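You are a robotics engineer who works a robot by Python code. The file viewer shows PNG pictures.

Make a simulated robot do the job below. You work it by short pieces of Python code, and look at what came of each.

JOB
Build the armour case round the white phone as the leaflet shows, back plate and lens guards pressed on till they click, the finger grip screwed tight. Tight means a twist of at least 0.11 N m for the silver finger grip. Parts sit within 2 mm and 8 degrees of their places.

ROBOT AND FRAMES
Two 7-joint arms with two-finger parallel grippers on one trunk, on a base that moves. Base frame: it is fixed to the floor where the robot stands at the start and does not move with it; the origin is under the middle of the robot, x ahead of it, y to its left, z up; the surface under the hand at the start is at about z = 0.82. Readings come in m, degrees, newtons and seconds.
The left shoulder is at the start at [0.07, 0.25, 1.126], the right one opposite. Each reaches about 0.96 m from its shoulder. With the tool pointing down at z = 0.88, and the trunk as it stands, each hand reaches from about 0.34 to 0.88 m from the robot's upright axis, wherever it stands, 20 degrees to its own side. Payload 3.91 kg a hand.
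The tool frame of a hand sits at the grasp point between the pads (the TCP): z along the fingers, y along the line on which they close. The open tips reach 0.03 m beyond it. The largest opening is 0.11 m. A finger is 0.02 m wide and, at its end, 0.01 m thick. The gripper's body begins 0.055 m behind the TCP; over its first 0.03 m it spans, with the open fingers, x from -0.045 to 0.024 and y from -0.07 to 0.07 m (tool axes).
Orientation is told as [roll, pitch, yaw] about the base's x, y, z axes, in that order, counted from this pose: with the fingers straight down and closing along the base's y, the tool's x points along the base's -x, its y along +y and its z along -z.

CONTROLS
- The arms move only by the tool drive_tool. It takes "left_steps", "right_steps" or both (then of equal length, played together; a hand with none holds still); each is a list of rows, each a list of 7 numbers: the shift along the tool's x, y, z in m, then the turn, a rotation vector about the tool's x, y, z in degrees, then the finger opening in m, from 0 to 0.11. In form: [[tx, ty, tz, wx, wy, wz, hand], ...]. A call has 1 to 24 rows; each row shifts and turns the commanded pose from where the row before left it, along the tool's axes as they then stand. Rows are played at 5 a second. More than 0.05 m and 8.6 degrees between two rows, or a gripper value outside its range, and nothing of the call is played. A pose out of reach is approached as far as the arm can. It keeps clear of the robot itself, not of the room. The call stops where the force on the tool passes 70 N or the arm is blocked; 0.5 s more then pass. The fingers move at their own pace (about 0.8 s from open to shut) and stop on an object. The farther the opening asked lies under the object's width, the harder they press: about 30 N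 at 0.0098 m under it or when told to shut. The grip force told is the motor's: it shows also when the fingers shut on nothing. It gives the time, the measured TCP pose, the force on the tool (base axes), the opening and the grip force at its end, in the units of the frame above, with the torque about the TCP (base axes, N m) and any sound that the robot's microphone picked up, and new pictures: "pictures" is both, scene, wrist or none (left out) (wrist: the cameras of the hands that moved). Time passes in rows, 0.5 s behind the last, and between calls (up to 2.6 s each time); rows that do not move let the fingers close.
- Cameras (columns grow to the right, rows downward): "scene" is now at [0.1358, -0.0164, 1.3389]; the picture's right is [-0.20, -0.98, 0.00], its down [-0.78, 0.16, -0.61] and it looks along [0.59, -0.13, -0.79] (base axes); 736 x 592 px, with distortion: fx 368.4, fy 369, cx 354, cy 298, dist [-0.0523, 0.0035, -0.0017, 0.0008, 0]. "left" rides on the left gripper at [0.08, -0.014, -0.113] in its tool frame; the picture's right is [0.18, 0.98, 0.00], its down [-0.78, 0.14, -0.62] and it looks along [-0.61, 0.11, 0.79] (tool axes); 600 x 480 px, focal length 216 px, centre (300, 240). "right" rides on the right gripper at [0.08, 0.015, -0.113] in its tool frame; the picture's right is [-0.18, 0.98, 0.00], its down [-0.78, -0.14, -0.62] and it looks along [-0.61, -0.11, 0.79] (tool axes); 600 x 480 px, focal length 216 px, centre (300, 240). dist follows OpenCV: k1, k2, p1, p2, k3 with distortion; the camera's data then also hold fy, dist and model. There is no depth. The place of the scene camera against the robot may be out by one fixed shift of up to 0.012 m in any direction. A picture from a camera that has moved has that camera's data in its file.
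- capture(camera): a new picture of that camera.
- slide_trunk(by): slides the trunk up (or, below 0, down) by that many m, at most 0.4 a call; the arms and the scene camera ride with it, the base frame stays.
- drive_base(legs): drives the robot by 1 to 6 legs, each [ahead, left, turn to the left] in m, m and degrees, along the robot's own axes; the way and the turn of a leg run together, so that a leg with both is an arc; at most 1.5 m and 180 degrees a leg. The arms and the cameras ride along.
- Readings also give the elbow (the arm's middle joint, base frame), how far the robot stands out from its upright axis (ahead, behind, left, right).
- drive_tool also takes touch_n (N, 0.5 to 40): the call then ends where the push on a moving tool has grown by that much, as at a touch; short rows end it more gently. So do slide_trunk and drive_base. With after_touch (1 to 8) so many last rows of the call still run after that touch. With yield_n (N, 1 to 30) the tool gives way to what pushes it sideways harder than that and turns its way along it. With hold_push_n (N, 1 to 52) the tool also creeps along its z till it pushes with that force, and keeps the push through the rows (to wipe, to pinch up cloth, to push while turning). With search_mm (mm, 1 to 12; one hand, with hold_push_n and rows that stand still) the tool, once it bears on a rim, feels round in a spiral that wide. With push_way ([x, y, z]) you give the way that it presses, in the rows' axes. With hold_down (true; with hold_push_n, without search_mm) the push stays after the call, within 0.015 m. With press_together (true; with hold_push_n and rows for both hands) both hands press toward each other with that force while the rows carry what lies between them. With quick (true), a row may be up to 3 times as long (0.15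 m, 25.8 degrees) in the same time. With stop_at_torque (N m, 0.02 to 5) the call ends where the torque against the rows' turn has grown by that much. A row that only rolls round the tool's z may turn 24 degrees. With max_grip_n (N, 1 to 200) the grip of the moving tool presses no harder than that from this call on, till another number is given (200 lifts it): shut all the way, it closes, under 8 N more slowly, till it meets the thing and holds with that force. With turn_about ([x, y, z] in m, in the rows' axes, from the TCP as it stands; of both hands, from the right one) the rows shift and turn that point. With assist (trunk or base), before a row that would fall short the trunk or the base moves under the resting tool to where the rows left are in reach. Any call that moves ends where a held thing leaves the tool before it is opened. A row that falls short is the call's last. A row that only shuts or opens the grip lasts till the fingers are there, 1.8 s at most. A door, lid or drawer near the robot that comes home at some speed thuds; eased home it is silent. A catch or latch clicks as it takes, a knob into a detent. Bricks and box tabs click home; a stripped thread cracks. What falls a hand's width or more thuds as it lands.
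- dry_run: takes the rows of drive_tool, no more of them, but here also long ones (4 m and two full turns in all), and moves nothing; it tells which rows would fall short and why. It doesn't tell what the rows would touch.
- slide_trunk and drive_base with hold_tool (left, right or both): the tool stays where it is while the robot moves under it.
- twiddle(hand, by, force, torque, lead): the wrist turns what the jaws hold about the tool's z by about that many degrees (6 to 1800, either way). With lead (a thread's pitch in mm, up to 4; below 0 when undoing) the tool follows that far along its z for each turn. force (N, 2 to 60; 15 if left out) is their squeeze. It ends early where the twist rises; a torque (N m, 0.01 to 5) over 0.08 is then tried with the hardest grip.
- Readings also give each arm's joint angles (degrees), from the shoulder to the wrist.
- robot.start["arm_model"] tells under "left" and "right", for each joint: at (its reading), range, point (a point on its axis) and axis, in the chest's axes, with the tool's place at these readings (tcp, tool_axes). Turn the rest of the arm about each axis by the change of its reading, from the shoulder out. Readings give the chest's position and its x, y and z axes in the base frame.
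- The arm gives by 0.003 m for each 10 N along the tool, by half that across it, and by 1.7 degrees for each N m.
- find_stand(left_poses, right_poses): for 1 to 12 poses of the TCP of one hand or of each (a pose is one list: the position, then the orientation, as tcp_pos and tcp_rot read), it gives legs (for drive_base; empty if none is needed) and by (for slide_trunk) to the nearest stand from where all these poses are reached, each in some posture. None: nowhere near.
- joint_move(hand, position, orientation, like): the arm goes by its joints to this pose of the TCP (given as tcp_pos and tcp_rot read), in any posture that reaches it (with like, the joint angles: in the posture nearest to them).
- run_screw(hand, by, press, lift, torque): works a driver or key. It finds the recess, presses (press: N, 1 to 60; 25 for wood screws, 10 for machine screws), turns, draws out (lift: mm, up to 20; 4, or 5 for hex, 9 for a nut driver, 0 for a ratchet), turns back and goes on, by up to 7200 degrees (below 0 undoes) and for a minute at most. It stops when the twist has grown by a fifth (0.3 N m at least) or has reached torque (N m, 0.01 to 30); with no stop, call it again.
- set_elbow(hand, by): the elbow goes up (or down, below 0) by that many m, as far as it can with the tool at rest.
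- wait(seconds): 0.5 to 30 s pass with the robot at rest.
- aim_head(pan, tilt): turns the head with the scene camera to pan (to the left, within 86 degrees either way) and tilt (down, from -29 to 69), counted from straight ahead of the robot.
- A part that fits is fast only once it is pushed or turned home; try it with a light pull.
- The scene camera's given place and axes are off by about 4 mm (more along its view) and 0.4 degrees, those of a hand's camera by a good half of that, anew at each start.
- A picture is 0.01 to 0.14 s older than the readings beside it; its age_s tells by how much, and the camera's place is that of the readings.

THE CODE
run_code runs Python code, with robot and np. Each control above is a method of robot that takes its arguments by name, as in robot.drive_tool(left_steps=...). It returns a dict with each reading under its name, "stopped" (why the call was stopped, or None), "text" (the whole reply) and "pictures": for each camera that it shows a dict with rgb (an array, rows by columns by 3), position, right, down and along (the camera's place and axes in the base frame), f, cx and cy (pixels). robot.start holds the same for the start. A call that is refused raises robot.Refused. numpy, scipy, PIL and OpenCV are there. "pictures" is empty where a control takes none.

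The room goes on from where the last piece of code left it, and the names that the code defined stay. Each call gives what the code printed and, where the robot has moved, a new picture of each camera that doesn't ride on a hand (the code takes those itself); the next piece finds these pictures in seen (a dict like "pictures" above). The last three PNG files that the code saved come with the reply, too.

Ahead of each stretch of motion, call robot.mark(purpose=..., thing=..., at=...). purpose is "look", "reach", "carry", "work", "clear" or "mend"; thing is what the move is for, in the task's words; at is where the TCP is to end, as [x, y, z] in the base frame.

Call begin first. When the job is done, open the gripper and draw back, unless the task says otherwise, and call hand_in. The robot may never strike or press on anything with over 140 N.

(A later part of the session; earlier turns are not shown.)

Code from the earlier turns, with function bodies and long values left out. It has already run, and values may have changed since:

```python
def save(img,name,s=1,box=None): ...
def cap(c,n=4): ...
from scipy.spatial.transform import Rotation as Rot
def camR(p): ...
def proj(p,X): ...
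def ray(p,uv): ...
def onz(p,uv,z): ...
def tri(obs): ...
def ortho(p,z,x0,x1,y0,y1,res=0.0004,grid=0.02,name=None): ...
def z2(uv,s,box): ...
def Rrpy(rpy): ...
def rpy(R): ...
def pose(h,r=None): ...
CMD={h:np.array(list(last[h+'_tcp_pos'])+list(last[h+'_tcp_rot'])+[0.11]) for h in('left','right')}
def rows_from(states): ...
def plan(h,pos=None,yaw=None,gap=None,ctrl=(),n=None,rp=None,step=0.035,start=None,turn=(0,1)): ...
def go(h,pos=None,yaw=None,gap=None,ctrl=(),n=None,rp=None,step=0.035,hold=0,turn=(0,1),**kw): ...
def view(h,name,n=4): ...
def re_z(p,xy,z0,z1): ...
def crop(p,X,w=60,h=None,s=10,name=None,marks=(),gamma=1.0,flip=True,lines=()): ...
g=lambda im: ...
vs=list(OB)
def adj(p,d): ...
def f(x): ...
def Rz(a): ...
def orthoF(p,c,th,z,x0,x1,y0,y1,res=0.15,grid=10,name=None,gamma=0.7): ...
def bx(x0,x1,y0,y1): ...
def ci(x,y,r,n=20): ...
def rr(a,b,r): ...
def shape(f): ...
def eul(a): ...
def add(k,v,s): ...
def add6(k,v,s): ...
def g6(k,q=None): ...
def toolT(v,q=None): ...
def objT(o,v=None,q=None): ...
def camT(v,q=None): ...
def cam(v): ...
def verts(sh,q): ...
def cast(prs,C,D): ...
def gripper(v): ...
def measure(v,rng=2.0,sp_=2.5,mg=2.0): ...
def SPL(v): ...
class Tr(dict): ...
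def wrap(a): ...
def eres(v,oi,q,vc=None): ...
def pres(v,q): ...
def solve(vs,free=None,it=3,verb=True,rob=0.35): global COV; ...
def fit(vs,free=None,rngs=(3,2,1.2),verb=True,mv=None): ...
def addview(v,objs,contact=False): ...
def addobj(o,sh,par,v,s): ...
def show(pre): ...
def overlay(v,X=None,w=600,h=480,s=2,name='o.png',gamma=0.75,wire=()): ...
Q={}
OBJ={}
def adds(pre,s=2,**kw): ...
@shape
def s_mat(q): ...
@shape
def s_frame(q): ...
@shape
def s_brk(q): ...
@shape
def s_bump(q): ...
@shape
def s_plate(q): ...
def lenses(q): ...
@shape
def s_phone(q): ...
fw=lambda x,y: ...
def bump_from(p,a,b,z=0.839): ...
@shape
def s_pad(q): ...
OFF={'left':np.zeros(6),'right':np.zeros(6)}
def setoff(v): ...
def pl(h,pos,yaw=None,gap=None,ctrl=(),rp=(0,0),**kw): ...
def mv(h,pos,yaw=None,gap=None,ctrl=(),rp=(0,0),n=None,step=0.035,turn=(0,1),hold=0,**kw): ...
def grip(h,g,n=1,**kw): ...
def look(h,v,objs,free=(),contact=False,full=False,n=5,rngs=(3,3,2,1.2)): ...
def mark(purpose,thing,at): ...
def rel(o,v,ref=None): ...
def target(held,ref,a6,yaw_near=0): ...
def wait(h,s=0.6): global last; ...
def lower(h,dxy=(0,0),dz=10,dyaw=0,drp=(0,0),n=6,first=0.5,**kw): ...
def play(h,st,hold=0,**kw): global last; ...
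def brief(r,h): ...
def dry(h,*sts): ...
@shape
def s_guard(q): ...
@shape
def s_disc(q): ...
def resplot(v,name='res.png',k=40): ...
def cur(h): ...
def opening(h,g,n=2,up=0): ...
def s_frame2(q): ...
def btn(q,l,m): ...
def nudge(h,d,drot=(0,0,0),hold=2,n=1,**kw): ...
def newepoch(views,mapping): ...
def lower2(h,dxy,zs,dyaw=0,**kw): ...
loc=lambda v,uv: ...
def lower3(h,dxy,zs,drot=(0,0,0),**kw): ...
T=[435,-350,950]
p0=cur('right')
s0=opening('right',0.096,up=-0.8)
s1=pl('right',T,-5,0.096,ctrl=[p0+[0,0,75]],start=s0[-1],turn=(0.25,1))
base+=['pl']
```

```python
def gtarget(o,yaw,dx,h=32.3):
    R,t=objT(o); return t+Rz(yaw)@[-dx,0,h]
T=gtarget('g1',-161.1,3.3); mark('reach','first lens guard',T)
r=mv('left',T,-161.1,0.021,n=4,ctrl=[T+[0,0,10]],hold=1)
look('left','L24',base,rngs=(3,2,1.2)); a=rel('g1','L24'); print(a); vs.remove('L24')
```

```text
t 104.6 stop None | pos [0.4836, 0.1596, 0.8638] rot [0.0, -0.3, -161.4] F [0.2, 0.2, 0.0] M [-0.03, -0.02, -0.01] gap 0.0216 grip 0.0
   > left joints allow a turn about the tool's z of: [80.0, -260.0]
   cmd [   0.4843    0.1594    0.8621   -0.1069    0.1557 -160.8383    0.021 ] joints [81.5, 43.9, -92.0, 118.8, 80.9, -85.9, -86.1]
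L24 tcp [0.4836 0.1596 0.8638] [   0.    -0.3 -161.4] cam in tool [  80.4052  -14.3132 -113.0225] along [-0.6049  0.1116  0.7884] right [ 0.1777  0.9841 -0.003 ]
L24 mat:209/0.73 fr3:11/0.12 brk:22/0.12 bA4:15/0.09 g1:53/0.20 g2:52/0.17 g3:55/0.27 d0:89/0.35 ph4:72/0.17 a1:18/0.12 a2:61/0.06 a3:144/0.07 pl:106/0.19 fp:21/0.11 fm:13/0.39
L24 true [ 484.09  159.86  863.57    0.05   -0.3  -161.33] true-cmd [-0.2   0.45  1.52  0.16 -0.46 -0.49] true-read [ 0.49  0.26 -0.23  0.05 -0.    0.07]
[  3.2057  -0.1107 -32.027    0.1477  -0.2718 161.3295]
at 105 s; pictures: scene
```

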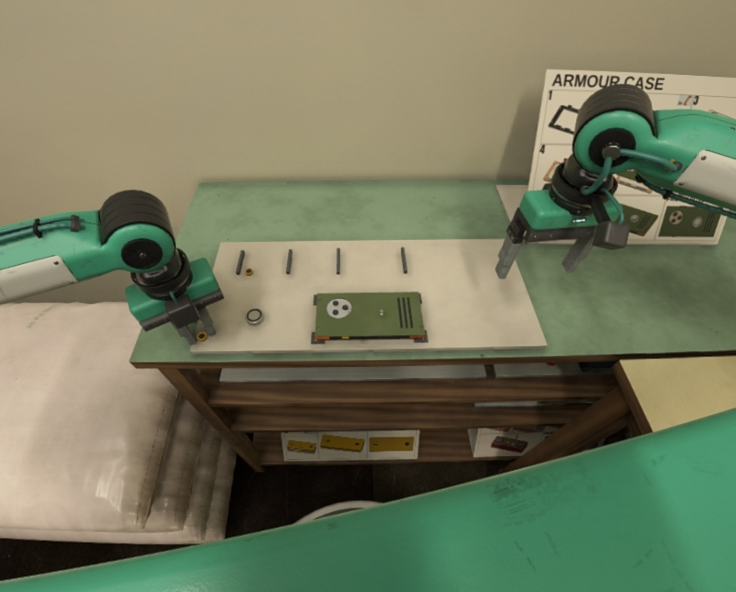

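```python
r=grip('left',0.0,n=1,max_grip_n=15)
base.remove('g1'); a[1]=0; a[5]=0
addobj('gh0','guard','tool',a,[.5,.3,.3,1,1,0])
look('left','L25',base+['gh0'],free=['gh0'],rngs=(3,2,1.2)); show(['gh0']); b=rel('g1','L25'); print(b); vs.remove('L25')
assert 0.013<r['left_finger_gap']<0.016
addobj('gh1','guard','tool',[b[0],0,b[2],b[3],b[4],0],[.3,.15,.2,1,1,0])
def lens(i,dz):
    R,t=objT('ph4'); x,y=lenses(Q)[i]; return R@[x,y,Q['H.t']+Q['H.ct']+dz]+t
def lens_err(i,held,v):
    R,t=objT(held,v); return np.r_[(t-lens(i,0))@Rz(Q['frame.c']),Rot.from_matrix(R).as_euler('xyz',degrees=True)[:2]]
OFF['left']=np.array([-0.5,0.4,1.6,0.08,0,0])
T=lens(1,5.5)-Rz(-161.1)@g6('gh1')[:3]; p0=cur('left')
mark('carry','first lens guard onto its lens',T-[0,0,5.5])
r=mv('left',T,-161.1,ctrl=[p0+[0,0,65],T+[0,0,40]],hold=4,step=0.03)
look('left','L26',base+['gh1'],free=['gh1','ph4','fr3'],full=True); show(['gh1','ph4','pl.']); print(lens_err(1,'gh1','L26'))
overlay('L26',X=[320,200],w=300,h=160,s=5,name='a.png',gamma=0.8);
save(np.hstack([overlay('L26',X=[300,215],w=60,h=60,s=12,name=None,gamma=.7,wire=['gh1']),crop(cam('L26'),[300,215],60,60,12,gamma=.7)]),'b.png')
```

```text
t 105.6 stop None | pos [0.4839, 0.1607, 0.8627] rot [0.2, 0.0, -160.9] F [0.7, -0.5, 0.8] M [-0.03, 0.02, 0.01] gap 0.0142 grip 14.7
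   > left_mean force: [0.1, -0.28, -0.16]
   > right_mean force: [-0.03, -0.26, 0.2]
   > left joints allow a turn about the tool's z of: [80.0, -260.0]
   cmd [   0.4843    0.1594    0.8621   -0.1069    0.1557 -160.8383    0.    ] joints [81.5, 44.0, -92.0, 118.9, 80.7, -85.9, -85.7]
L25 tcp [0.4839 0.1607 0.8627] [   0.2    0.  -160.9] cam in tool [  78.7844  -13.8049 -113.8489] along [-0.607   0.107   0.7874] right [0.1773 0.9842 0.0029]
L25 mat:213/0.78 fr3:10/0.05 brk:22/0.11 bA4:14/0.09 g2:52/0.23 g3:55/0.22 d0:87/0.38 ph4:73/0.13 a1:20/0.08 a2:61/0.04 a3:144/0.06 pl:102/0.22 gh0:36/0.15 fp:15/0.22 fm:11/0.39
L25 true [ 483.93  160.46  863.43    0.09   -0.12 -160.93] true-cmd [-0.37  1.06  1.38  0.2  -0.28 -0.1 ] true-read [ 0.03 -0.24  0.73 -0.11 -0.12 -0.03]
gh0.x=3.88(0.20) gh0.y=0.08(0.15) gh0.z=-31.87(0.28) gh0.a=0.10(0.95) gh0.b=-0.34(0.87) gh0.c=0.00(0.00)
[  3.3493   0.4701 -31.878    0.1276  -0.0834 160.9338]
t 108.5 stop None | pos [0.4949, -0.0569, 0.8822] rot [-0.2, -0.3, -161.4] F [0.2, -0.4, 0.3] M [0.0, 0.0, -0.02] gap 0.0141 grip 14.8
   > left_mean force: [0.15, -0.56, 0.23]
   > right_mean force: [-0.23, 0.21, -0.05]
   > left joints allow a turn about the tool's z of: [90.0, -250.0]
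   cmd [   0.4972   -0.0575    0.8802   -0.08      0.     -161.1       0.    ] joints [83.9, 11.9, -91.1, 100.3, 83.8, -88.8, -73.0]
L26 tcp [ 0.4949 -0.0569  0.8822] [  -0.2   -0.3 -161.4] cam in tool [  79.4181  -12.7189 -113.1737] along [-0.6044  0.1098  0.7891] right [ 0.1758  0.9844 -0.0023]
L26 mat:233/0.52 fr3:36/0.25 brk:53/0.06 bA4:1/0.29 d0:120/0.25 bB4:1/0.75 ph4:11/0.28 a0:118/0.05 a1:167/0.07 a2:1/0.05 pl:93/0.20 gh1:33/0.11 fp:13/0.13 fm:9/0.43
L26 true [ 495.6   -57.54  882.14   -0.16   -0.2  -161.46] true-cmd [-1.58 -0.05  1.92 -0.08 -0.2  -0.36] true-read [ 0.7  -0.64 -0.06  0.04  0.1  -0.06]
ph4.x=-0.17(0.22) ph4.y=0.59(0.23) ph4.z=2.89(0.11) ph4.a=-0.02(0.00) ph4.b=-0.04(0.00) ph4.c=0.01(0.19) pl.x=-0.03(0.09) pl.y=0.01(0.14) pl.z=11.08(0.08) pl.a=-0.24(0.06) pl.b=-0.04(0.12) pl.c=-0.03(0.08) gh1.x=3.73(0.17) gh1.y=0.03(0.11) gh1.z=-31.76(0.19) gh1.a=0.03(0.92) gh1.b=-0.00(0.86) gh1.c=0.00(0.00)
[-1.3342 -0.6717  5.9559 -0.128  -0.1987]
at 109 s; pictures: scene, a.png, b.png
```

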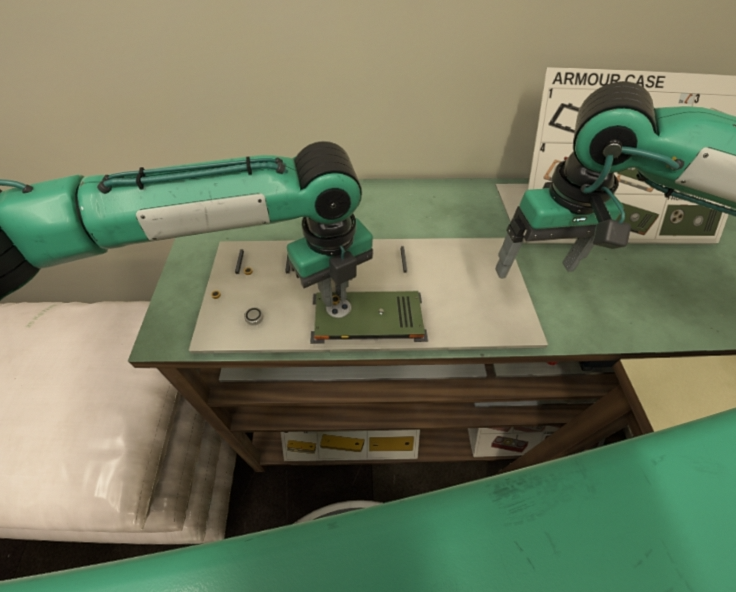

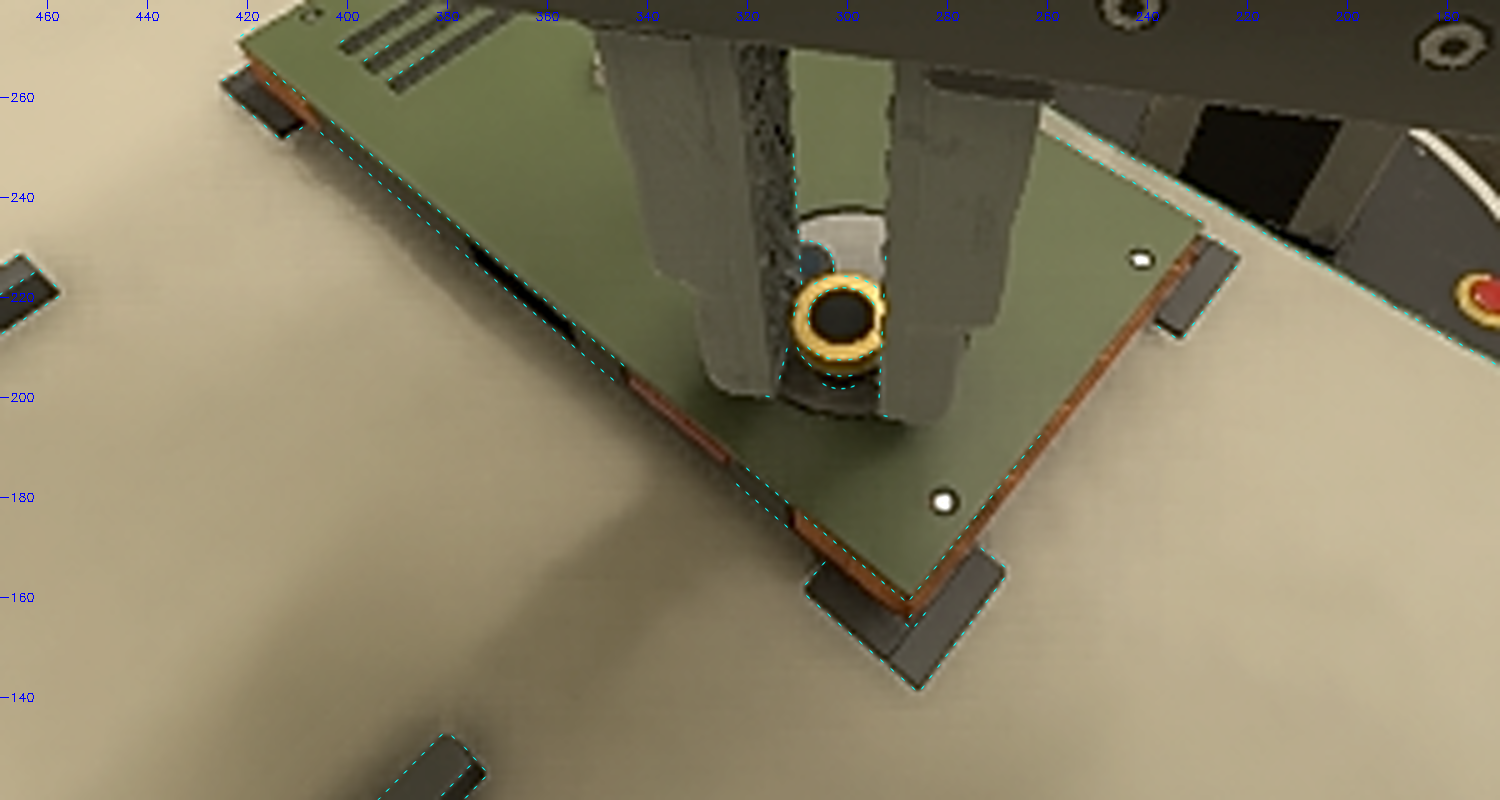

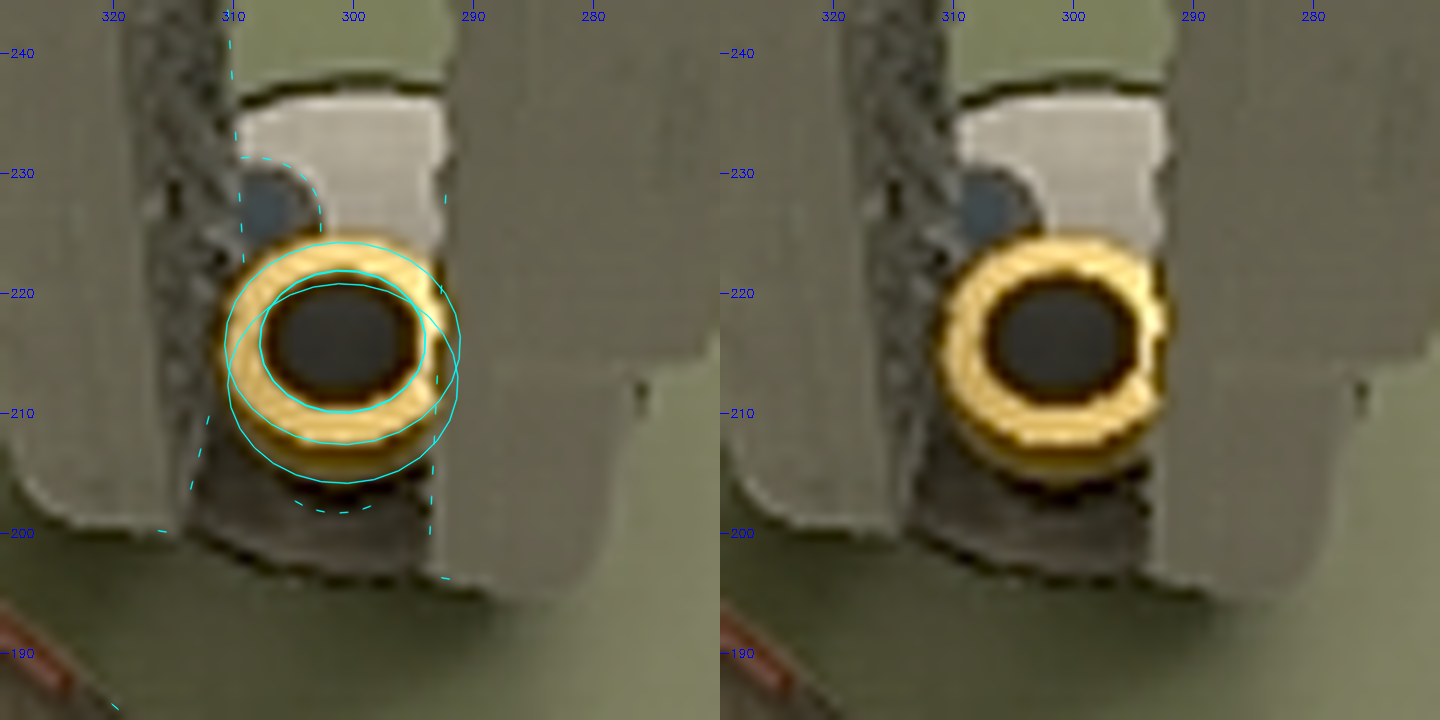

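```python
r=lower3('left',(1.1,0.55),[1.2,2.5],hold=2)
look('left','L27',base+['gh1'],rngs=(3,2,1.2)); er=lens_err(1,'gh1','L27'); print(er)
```

```text
t 109.4 stop None | pos [0.4978, -0.0584, 0.8791] rot [-0.2, -0.3, -161.4] F [0.7, 0.8, -0.9] M [-0.01, -0.03, -0.01] gap 0.0141 grip 14.6
   > left_mean force: [-0.2, -0.17, 0.17]
   > right_mean force: [0.17, -0.24, 0.43]
   > left joints allow a turn about the tool's z of: [90.0, -250.0]
   cmd [   0.4984   -0.0572    0.8777   -0.08      0.     -161.1       0.    ] joints [83.8, 11.9, -91.2, 100.1, 83.6, -88.7, -73.2]
L27 tcp [ 0.4978 -0.0584  0.8791] [  -0.2   -0.3 -161.4] cam in tool [  79.0049  -15.6047 -115.1615] along [-0.604   0.1091  0.7895] right [ 0.177   0.9842 -0.0006]
L27 mat:236/0.28 fr3:36/0.32 brk:49/0.06 bA4:1/0.36 d0:119/0.28 bB4:2/0.39 ph4:8/0.17 a0:120/0.05 a1:168/0.06 a2:4/0.28 pl:85/0.21 gh1:34/0.11 fp:12/0.15 fm:11/0.43
L27 true [ 496.86  -57.35  880.29   -0.16   -0.21 -161.44] true-cmd [-1.51 -0.19  2.57 -0.08 -0.21 -0.34] true-read [-0.94  1.05  1.19  0.04  0.09 -0.04]
[-0.1468 -0.249   4.1109 -0.1322 -0.217 ]
at 109 s; pictures: scene
```

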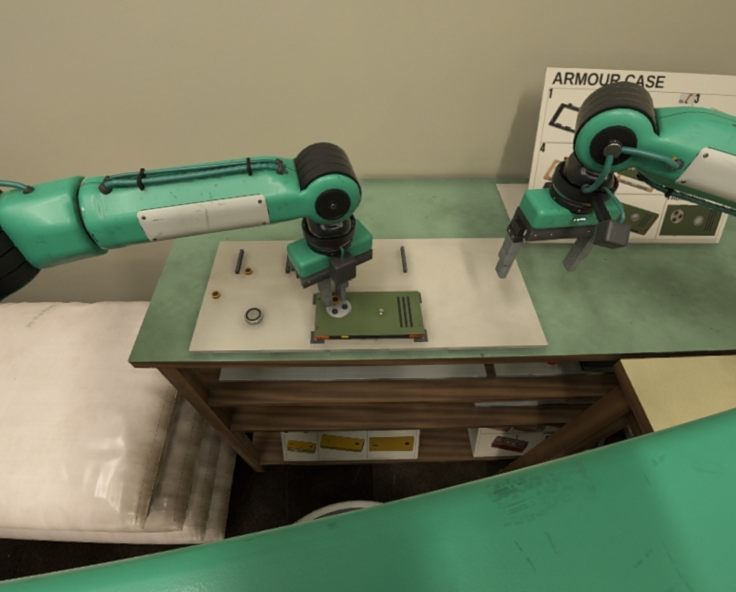

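```python
mark('work','press the first lens guard on',g6('L27')[:3]-[0,0,4.1])
r=lower3('left',(0.1,0.15),[1.2,2.4,3.4,4.4,5.4,6.4],touch_n=7)
look('left','L28',base+['gh1'],contact=True,rngs=(3,2,1.2)); print(lens_err(1,'gh1','L28')); vs.remove('L28')
save(np.hstack([overlay('L28',X=[300,215],w=60,h=60,s=12,name=None,gamma=.7,wire=['gh1']),crop(cam('L28'),[300,215],60,60,12,gamma=.7)]),'b.png')
```

```text
t 110.9 stop None | pos [0.4978, -0.0581, 0.8766] rot [-0.1, -0.3, -161.4] F [-0.7, -0.7, 5.3] M [-0.04, 0.0, 0.01] gap 0.0141 grip 15.5
   > left joints allow a turn about the tool's z of: [90.0, -250.0]
   > heard: snap
   cmd [   0.4985   -0.057     0.8713   -0.08      0.     -161.1       0.    ] joints [83.4, 12.0, -91.4, 99.9, 83.2, -88.3, -73.4]
L28 tcp [ 0.4978 -0.0581  0.8766] [  -0.1   -0.3 -161.4] cam in tool [  77.944   -15.6553 -112.5825] along [-0.6043  0.1082  0.7893] right [ 0.1751  0.9846 -0.0009]
L28 mat:209/0.19 fr3:36/0.32 brk:53/0.05 bA4:3/0.65 d0:127/0.23 bB4:2/0.77 ph4:12/0.35 a0:121/0.05 a1:171/0.08 a2:3/0.22 pl:82/0.33 gh1:27/0.11 fp:10/0.15 fm:10/0.31
L28 true [ 497.23  -57.04  875.7    -0.12   -0.2  -161.46]
[ 0.1808  0.1108 -0.4839 -0.0938 -0.199 ]
at 111 s; pictures: scene, b.png
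```

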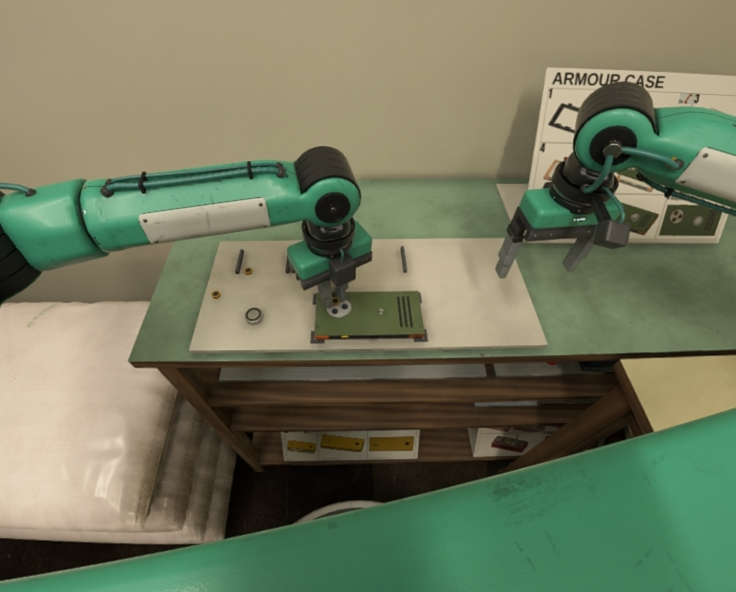

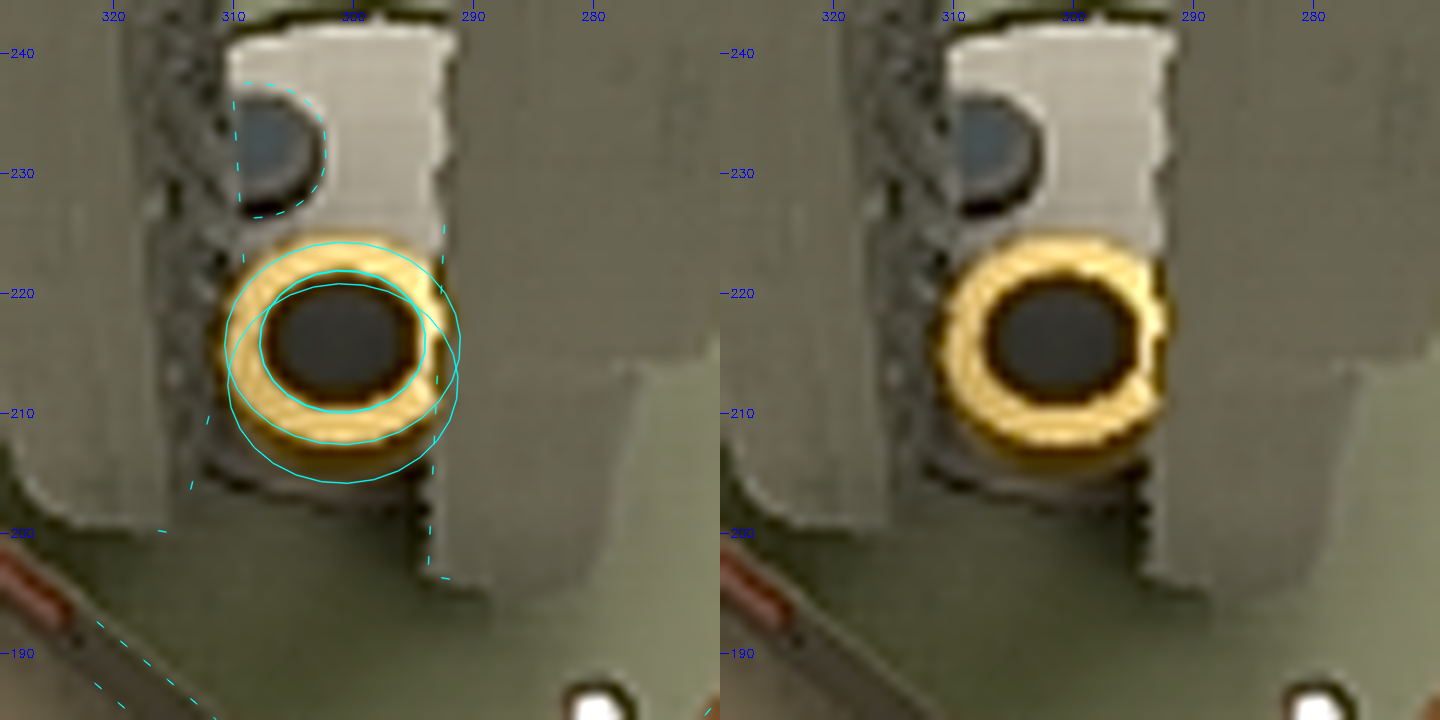

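```python
r=lower3('left',(0,0),[-1.7,-3.3],hold=4)
look('left','L29',base+['gh1'],contact=True,rngs=(3,2,1.2)); print(lens_err(1,'gh1','L29')); vs.remove('L29')
for o in('g2','g3','a3','a2'): print(o,rel(o,None,'brk')[:2])
```

```text
t 112.2 stop None | pos [0.4966, -0.0571, 0.8751] rot [-0.2, -0.3, -161.4] F [0.0, 0.5, -2.4] M [-0.02, -0.04, -0.01] gap 0.0141 grip 14.6
   > left_mean force: [-0.12, 0.22, -1.57]
   > right_mean force: [0.08, 0.01, -0.19]
   > left joints allow a turn about the tool's z of: [90.0, -250.0]
   cmd [   0.4985   -0.057     0.8746   -0.08      0.     -161.1       0.    ] joints [83.4, 12.0, -91.4, 100.1, 83.2, -88.4, -73.2]
L29 tcp [ 0.4966 -0.0571  0.8751] [  -0.2   -0.3 -161.4] cam in tool [  80.6141  -14.747  -115.3729] along [-0.605   0.1105  0.7885] right [ 0.1775  0.9841 -0.0018]
L29 mat:198/0.12 fr3:35/0.30 brk:53/0.11 bA4:3/0.95 d0:128/0.29 bB4:2/0.70 ph4:12/0.26 a0:121/0.05 a1:171/0.07 a2:2/0.38 pl:84/0.42 gh1:37/0.12 fp:12/0.28 fm:10/0.30
L29 true [ 496.61  -56.92  876.2    -0.15   -0.23 -161.43]
[-0.4705  0.1132  0.0222 -0.1197 -0.2308]
g2 [ 48.8766 257.7659]
g3 [100.9755 210.3108]
a3 [124.4284 229.7217]
a2 [122.1715 139.8338]
at 112 s; pictures: scene
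```

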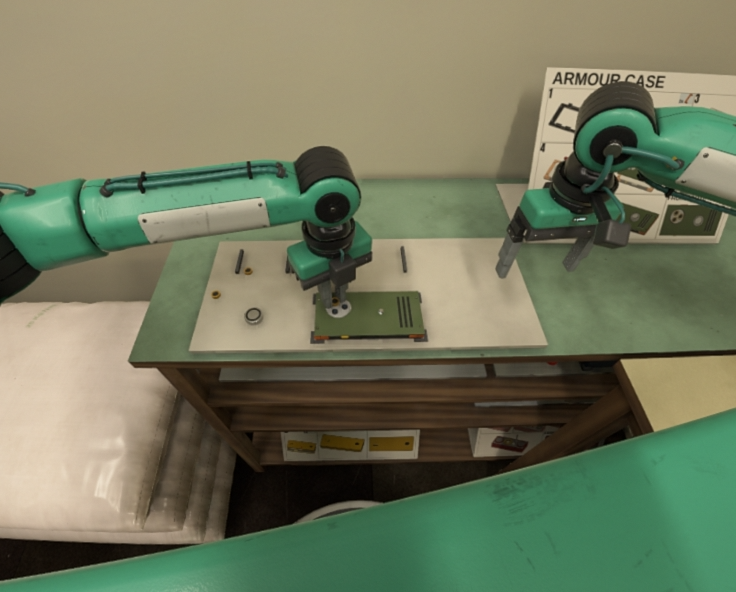

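```python
OFF['left']=np.array([-0.9,0.2,2.0,0,-0.15,-0.2])
T=gtarget('g3',-101.1,-3.3); mark('reach','second lens guard',T)
p0=cur('left'); s0=opening('left',0.022,up=-0.5)
s1=pl('left',T+[0,0,10],-101.1,0.022,ctrl=[p0+[0,0,45],T+[0,0,55]],start=s0[-1],turn=(0.2,0.9),step=0.03)
r=play('left',np.vstack([s0,s1[1:]]),hold=2)
def frame_epoch(n,s=(.5,.5,.3)):
    global FR,PH,PLT
    old=FR; FR='fr%d'%n; addobj(FR,'frame','world',g6(old),[s[0],s[1],0,0,0,s[2]]); mp={old:FR}
    for o in list(base):
        if OBJ[o][1]==old:
            nn=o.split('_')[0]+'_%d'%n; addobj(nn,OBJ[o][0],FR,g6(o),[.15,.15,.1,0,0,0] if OBJ[o][0]!='plate' else [.1,.1,.2,.1,.1,.05]); mp[o]=nn
    PH=mp[PH]; PLT=mp[PLT]; newepoch([],mp)
FR,PH,PLT='fr3','ph4','pl'
def lens(i,dz):
    R,t=objT(PH); x,y=lenses(Q)[i]; return R@[x,y,Q['H.t']+Q['H.ct']+dz]+t
def seat_guard(o,i):
    R,t=objT(FR); addobj(o,'guard',FR,list((lens(i,0)-t)@R)+[0,0,0],[.5,.5,.7,1,1,0]); base.append(o)
frame_epoch(5); seat_guard('gB',1)
look('left','L30',base,free=[FR,'gB'],full=True); print(rel(FR,None,'fr3')); show(['gB.']); print(rel('g3','L30'))
overlay('L30',X=[250,200],w=500,h=260,s=3,name='a.png',gamma=0.8);
```

```text
t 115.6 stop None | pos [0.6028, 0.0778, 0.8738] rot [-0.1, -0.2, -101.1] F [0.4, -0.1, 0.2] M [0.0, 0.02, 0.0] gap 0.0219 grip 0.0
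   > left_mean force: [0.08, -0.51, 0.13]
   > right_mean force: [0.05, 0.1, 0.38]
   > left joints allow a turn about the tool's z of: [130.0, -210.0]
   cmd [   0.6029    0.0771    0.8718    0.        0.15   -100.9       0.022 ] joints [82.4, 26.5, -88.4, 93.1, 83.1, -88.4, -34.4]
L30 tcp [0.6028 0.0778 0.8738] [  -0.1   -0.2 -101.1] cam in tool [  78.7585  -15.4188 -112.2489] along [-0.6052  0.1106  0.7883] right [0.1798 0.9837 0.0001]
L30 mat:168/0.19 g2:49/0.10 g3:49/0.14 d0:93/0.21 a3:97/0.12 fp:21/0.18 fm:14/0.54
L30 true [ 601.81   77.27  873.4    -0.19   -0.22 -100.97] true-cmd [-1.14  0.17  1.57 -0.19 -0.37 -0.07] true-read [-0.99 -0.53 -0.4  -0.09 -0.02  0.13]
[-0.0222 -0.0065  0.      0.      0.      0.0006]
gB.x=19.78(0.50) gB.y=53.85(0.50) gB.z=12.90(0.70) gB.a=0.00(1.00) gB.b=0.00(1.00) gB.c=0.00(0.00)
[ -3.5215   0.4505 -41.8926   0.1758  -0.2272 100.9666]
at 116 s; pictures: scene, a.png
```

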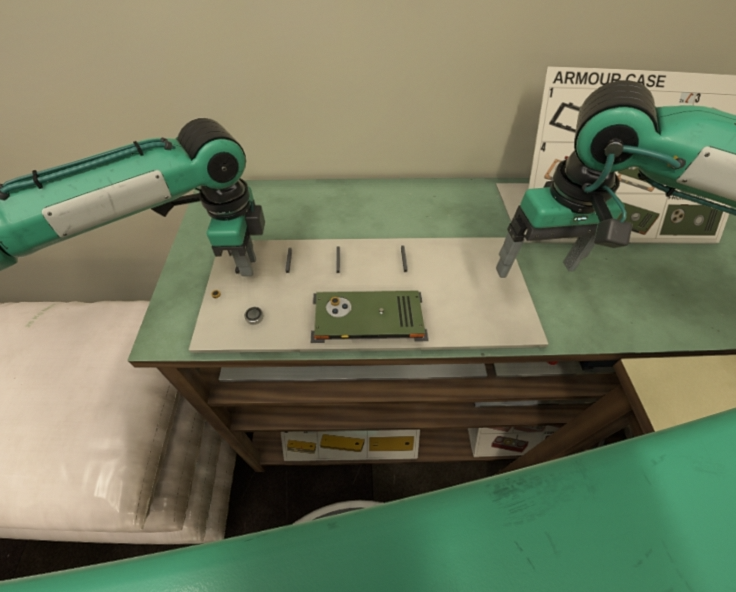

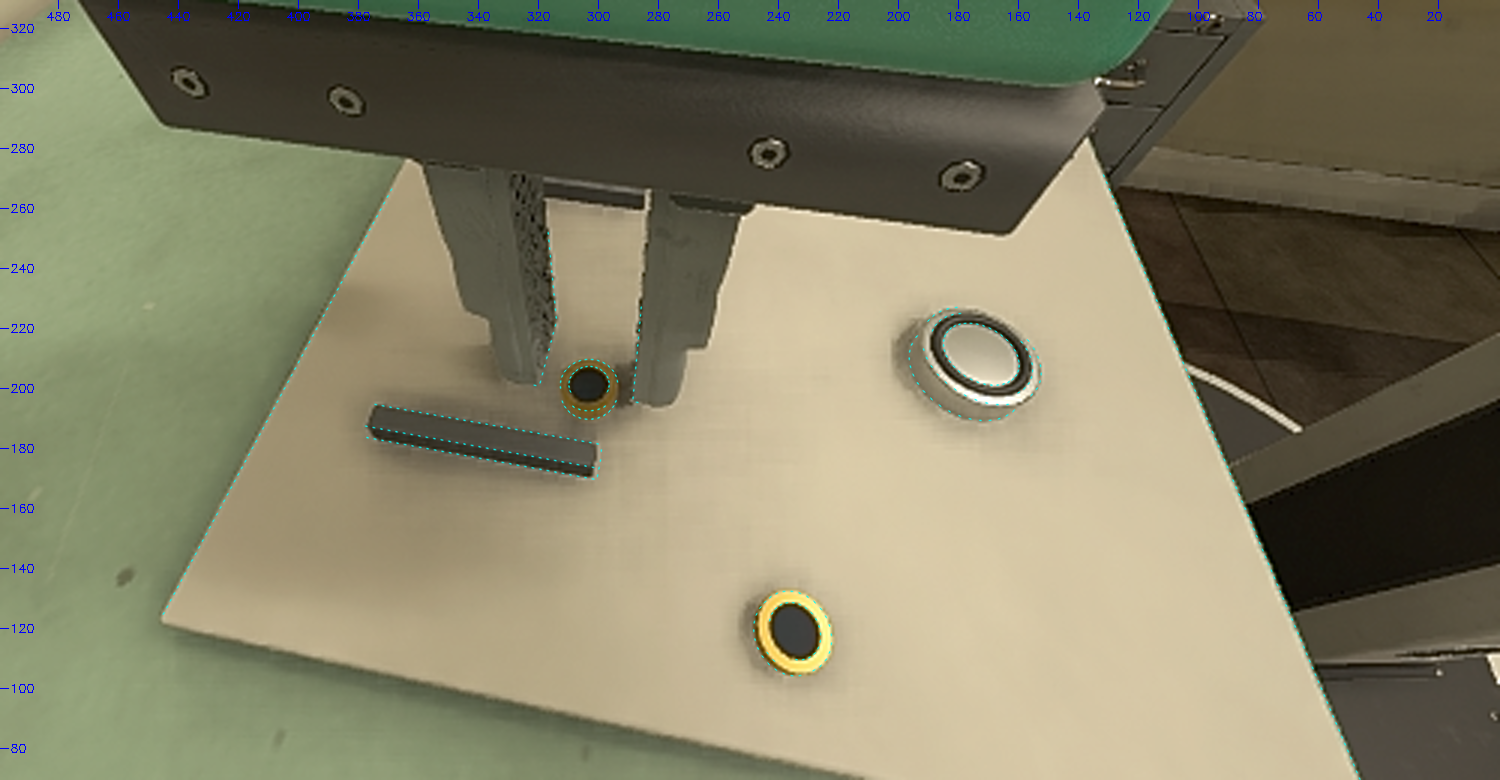

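```python
def pick_guard(o,vh,vg,held,dx):
    a=rel(o,vh); c0=CMD['left'].copy(); st=np.array([c0]*6)
    st[1:,:3]+=Rz(c0[5])@np.array([(a[0]-dx)*.8,a[1]*.8,0])*1e-3; dz=-a[2]-32.1
    st[1:,2]-=np.array([.4,.8,1,1,1])*dz*1e-3; st[5,6]=0
    r=play('left',st,max_grip_n=15); assert 0.013<r['left_finger_gap']<0.016
    base.remove(o); addobj('gh0','guard','tool',[dx,0,-32.2,0,0,0],[1.5,.3,.7,1,1,0])
    look('left',vg,base+['gh0'],free=['gh0'],rngs=(3,2,1.2)); show(['gh0']); b=rel(o,vg); print(b); vs.remove(vg)
    addobj(held,'guard','tool',[b[0],0,b[2],0,0,0],[.4,.15,.25,1,1,0])
pick_guard('g3','L30','L31','gh2',-3.5)
OFF['left']=np.array([-1.2,0.2,1.9,-0.1,-0.2,-0.1])
T=lens(0,6.0)-Rz(-101.1)@g6('gh2')[:3]; p0=cur('left')
mark('carry','second lens guard onto its lens',T-[0,0,6])
r=mv('left',T,-101.1,ctrl=[p0+[0,0,65],T+[0,0,45]],hold=4,step=0.03)
look('left','L32',base+['gh2'],free=['gh2',FR,'gB',PH,PLT],full=True); show(['gh2','gB.',PH]); print(rel(FR,None,'fr3')); print(lens_err(0,'gh2','L32'),lens_err(1,'gB',None))
overlay('L32',X=[300,190],w=220,h=160,s=6,name='a.png',gamma=0.8);
```

```text
t 117.7 stop None | pos [0.6019, 0.0778, 0.8633] rot [-0.1, 0.0, -101.0] F [-0.4, 0.1, 1.5] M [0.0, -0.03, 0.01] gap 0.0138 grip 14.6
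   > left_mean force: [-0.13, -0.01, 0.14]
   > right_mean force: [0.1, 0.07, -0.04]
   > left joints allow a turn about the tool's z of: [130.0, -210.0]
   cmd [   0.6033    0.077     0.862     0.        0.15   -100.9       0.    ] joints [81.6, 26.3, -88.8, 92.8, 82.3, -87.8, -34.5]
L31 tcp [0.6019 0.0778 0.8633] [  -0.1    0.  -101. ] cam in tool [  79.0782  -15.2625 -112.7735] along [-0.6057  0.1073  0.7884] right [0.1771 0.9842 0.0021]
L31 mat:174/0.46 g2:50/0.09 d0:96/0.20 a3:102/0.14 gh0:34/0.11 fp:15/0.14 fm:12/0.32
L31 true [ 601.8    76.99  863.39   -0.2    -0.04 -100.99] true-cmd [-1.5  -0.05  1.35 -0.2  -0.19 -0.09] true-read [-0.1  -0.81  0.09 -0.1  -0.04  0.01]
gh0.x=-4.24(0.38) gh0.y=0.10(0.15) gh0.z=-32.20(0.63) gh0.a=-0.18(0.95) gh0.b=0.07(0.91) gh0.c=0.00(0.00)
[ -3.6592   0.3809 -31.8948  -0.0044  -0.2075 100.9864]
t 120.6 stop None | pos [0.4792, -0.0763, 0.8826] rot [-0.1, 0.0, -101.0] F [0.6, -0.2, 0.0] M [0.01, -0.02, 0.0] gap 0.0138 grip 14.5
   > left_mean force: [-0.15, 0.13, -0.09]
   > right_mean force: [0.03, 0.01, -0.19]
   > left joints allow a turn about the tool's z of: [160.0, -190.0]
   cmd [   0.4819   -0.0758    0.8804    0.1       0.2    -101.        0.    ] joints [82.1, 9.5, -89.6, 100.6, 82.1, -90.4, -10.0]
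L32 tcp [ 0.4792 -0.0763  0.8826] [  -0.1    0.  -101. ] cam in tool [  81.404   -13.778  -112.1761] along [-0.6058  0.1071  0.7884] right [0.1762 0.9843 0.0017]
L32 mat:192/0.12 brk:63/0.10 bA4_5:4/0.67 ph4_5:22/0.14 a1:88/0.12 a2:120/0.17 pl_5:130/0.16 gB:37/0.10 gh2:38/0.16 fp:14/0.16 fm:12/0.35
L32 true [ 480.17  -75.83  882.27   -0.09    0.04 -101.04] true-cmd [-1.77 -0.07  1.88 -0.19 -0.16 -0.04] true-read [ 0.97  0.47 -0.33  0.01  0.04 -0.04]
ph4_5.x=-0.20(0.12) ph4_5.y=0.68(0.13) ph4_5.z=2.87(0.10) ph4_5.a=-0.02(0.00) ph4_5.b=-0.04(0.00) ph4_5.c=0.01(0.00) gB.x=19.78(0.18) gB.y=53.97(0.28) gB.z=12.85(0.57) gB.a=-0.04(0.94) gB.b=-0.11(0.96) gB.c=0.00(0.00) gh2.x=-4.24(0.18) gh2.y=0.05(0.10) gh2.z=-32.00(0.23) gh2.a=-0.23(0.91) gh2.b=-0.15(0.88) gh2.c=0.00(0.00)
[ 0.0448 -0.0446  0.      0.      0.      0.3743]
[-0.2786  0.1061  5.8714 -0.3246 -0.1032] [ 0.0331  0.0103 -0.0214 -0.038  -0.1137]
at 121 s; pictures: scene, a.png
```

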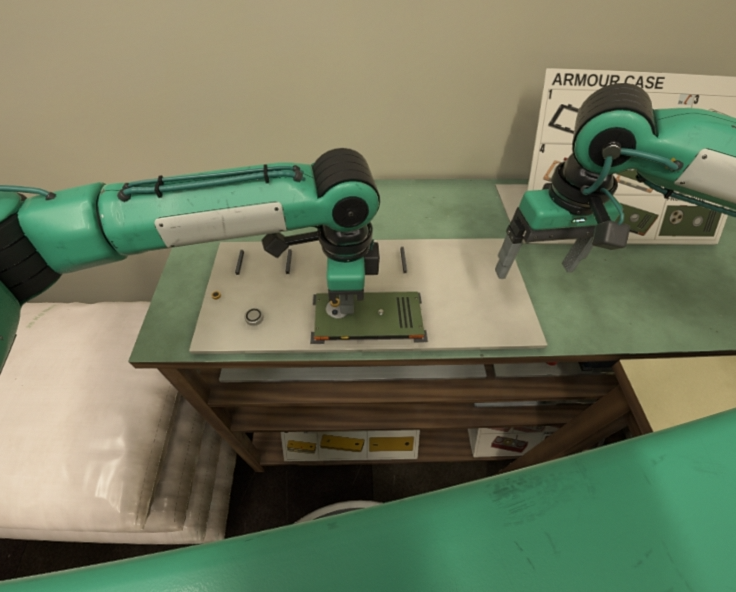

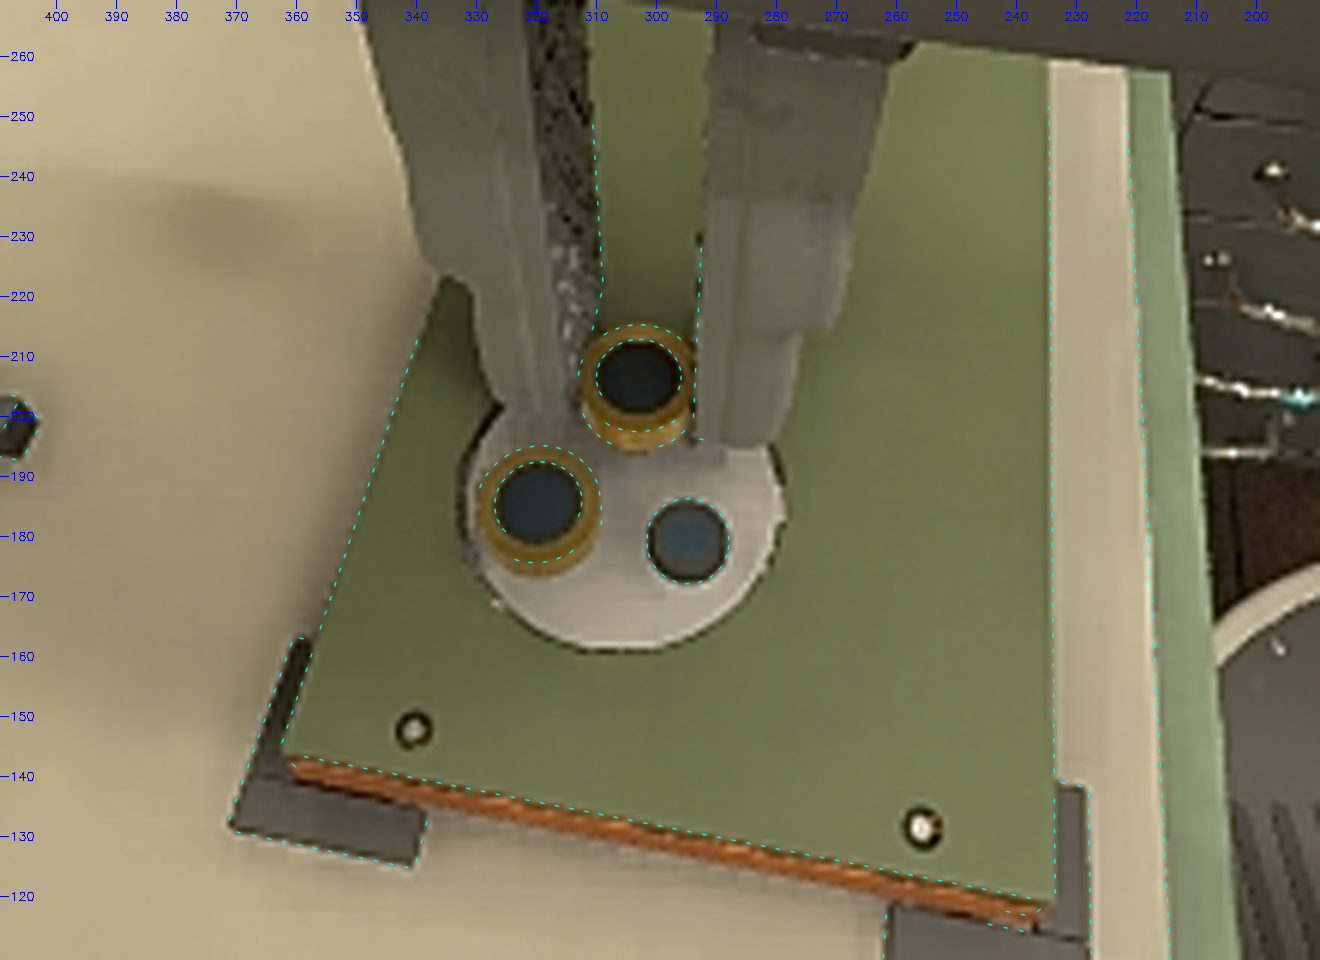

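```python
mark('work','press the second lens guard on',g6('L32')[:3]-[0,0,6])
r=lower3('left',(0.2,-0.08),[1.6,3.2,4.6,5.8,6.9,7.9,8.8],touch_n=7)
look('left','L33',base+['gh2'],contact=True,rngs=(3,2,1.2)); print(lens_err(0,'gh2','L33')); vs.remove('L33')
overlay('L33',X=[300,200],w=90,h=80,s=10,name='a.png',gamma=0.7);
```

```text
t 122.2 stop None | pos [0.48, -0.0768, 0.8756] rot [0.0, 0.0, -100.9] F [-1.4, 1.5, 5.2] M [0.07, -0.01, 0.05] gap 0.0138 grip 14.3
   > left joints allow a turn about the tool's z of: [160.0, -190.0]
   > heard: snap
   cmd [   0.4821   -0.0759    0.8716    0.1       0.2    -101.        0.    ] joints [81.6, 9.4, -90.0, 100.4, 81.4, -90.1, -10.1]
L33 tcp [ 0.48   -0.0768  0.8756] [   0.     0.  -100.9] cam in tool [  81.0269  -14.9923 -113.2   ] along [-0.6038  0.1076  0.7899] right [0.1768 0.9842 0.0011]
L33 mat:188/0.15 brk:72/0.15 bA4_5:3/0.16 ph4_5:22/0.24 a1:92/0.12 a2:124/0.14 pl_5:130/0.21 gB:46/0.27 gh2:25/0.19 fp:13/0.19 fm:11/0.31
L33 true [ 480.39  -75.92  876.22   -0.03    0.13 -100.98]
[-0.0082  0.1079 -0.1658 -0.267  -0.0131]
at 122 s; pictures: scene, a.png
```

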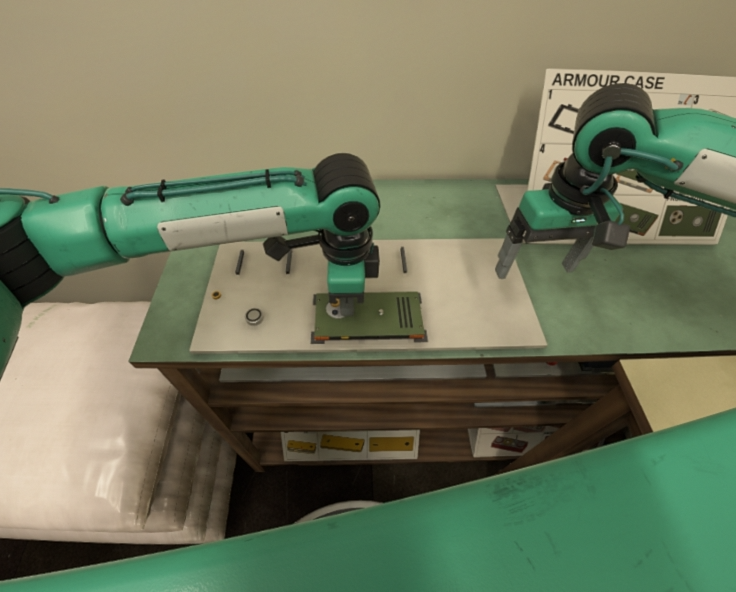

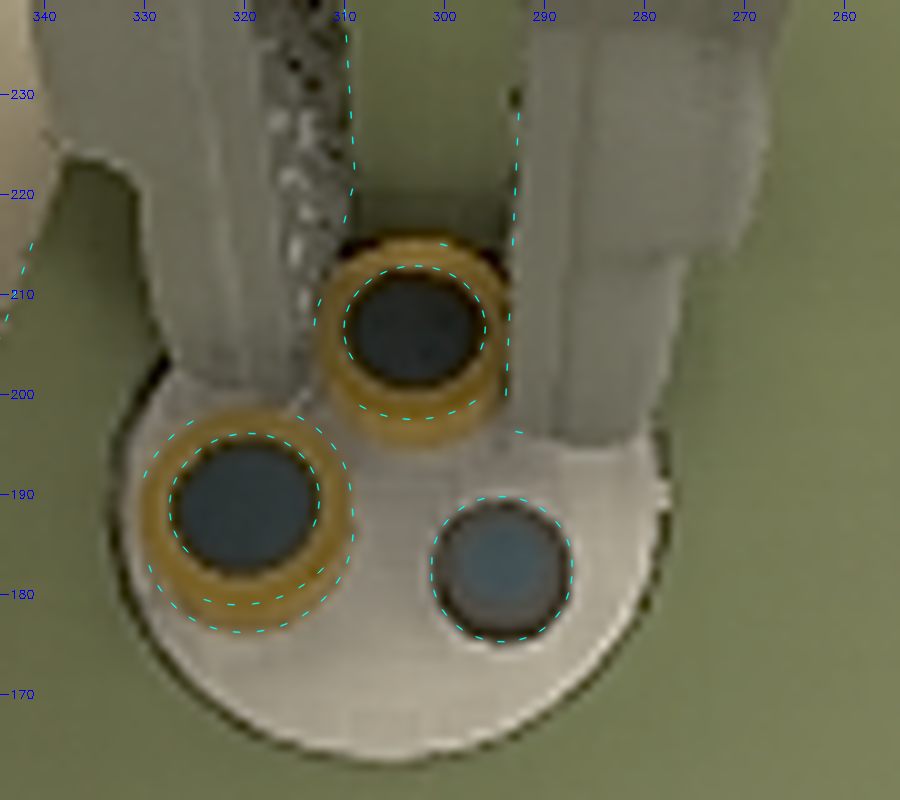

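```python
r=lower3('left',(0,0),[-1.7,-3.4],hold=4)
if r['left_mean force'][2]<-0.8:
    OFF['left']=np.array([-1.2,0.2,1.7,-0.15,-0.15,-0.05])
    T=gtarget('g2',-41.1,3.6); mark('reach','third lens guard',T)
    p0=cur('left'); s0=opening('left',0.022,up=-0.5)
    s1=pl('left',T+[0,0,10],-41.1,0.022,ctrl=[p0+[0,0,45],T+[0,0,55]],start=s0[-1],turn=(0.2,0.9),step=0.03)
    r=play('left',np.vstack([s0,s1[1:]]),hold=2)
    frame_epoch(6); seat_guard('gA',0)
    look('left','L34',base,free=[FR,'gA'],full=True); print(rel(FR,None,'fr3')); print(lens_err(0,'gA',None)); print(rel('g2','L34'))
    overlay('L34',X=[250,200],w=500,h=260,s=3,name='a.png',gamma=0.8);
```

```text
t 123.5 stop None | pos [0.4803, -0.0766, 0.8761] rot [-0.1, 0.0, -101.0] F [-0.2, -0.5, -2.5] M [-0.04, -0.02, -0.04] gap 0.0138 grip 14.9
   > left_mean force: [0.1, -0.18, -2.01]
   > right_mean force: [0.07, -0.32, -0.41]
   > left joints allow a turn about the tool's z of: [160.0, -190.0]
   cmd [   0.4821   -0.0759    0.875     0.1       0.2    -101.        0.    ] joints [81.6, 9.5, -89.9, 100.5, 81.5, -90.1, -10.1]
t 127.2 stop None | pos [0.5574, 0.1396, 0.8734] rot [-0.2, 0.3, -41.4] F [0.4, 0.7, 0.4] M [0.05, 0.0, -0.01] gap 0.0219 grip 0.1
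   > left_mean force: [0.05, 0.24, 0.01]
   > right_mean force: [-0.3, -0.39, 0.22]
   > left joints allow a turn about the tool's z of: [190.0, -150.0]
   cmd [  0.5591   0.1392   0.8721   0.15     0.15   -41.05     0.022 ] joints [80.5, 37.1, -87.0, 105.1, 82.1, -89.3, 26.4]
L34 tcp [0.5574 0.1396 0.8734] [ -0.2   0.3 -41.4] cam in tool [  80.4819  -15.4984 -115.2268] along [-0.6062  0.1086  0.7879] right [ 0.1763  0.9843 -0.    ]
L34 mat:148/0.20 fr6:28/0.04 brk:58/0.16 bA4_6:34/0.08 g2:50/0.10 d0:106/0.18 ph4_6:27/0.20 a0:38/0.07 a3:4/0.25 pl_6:152/0.23 gB_6:23/0.18 gA:25/0.15 fp:21/0.17 fm:14/0.47
L34 true [557.27 139.21 874.46  -0.16   0.22 -41.38] true-cmd [-1.86 -0.03  2.34 -0.31  0.07 -0.33] true-read [-0.13 -0.39  1.06  0.04 -0.08  0.02]
[-0.3263  0.5898  0.      0.      0.      0.3038]
[ 0.095  -0.0116  0.097   0.004  -0.0372]
[  4.0974   0.7058 -42.9485  -0.0204  -0.2696  41.3762]
at 127 s; pictures: scene, a.png
```

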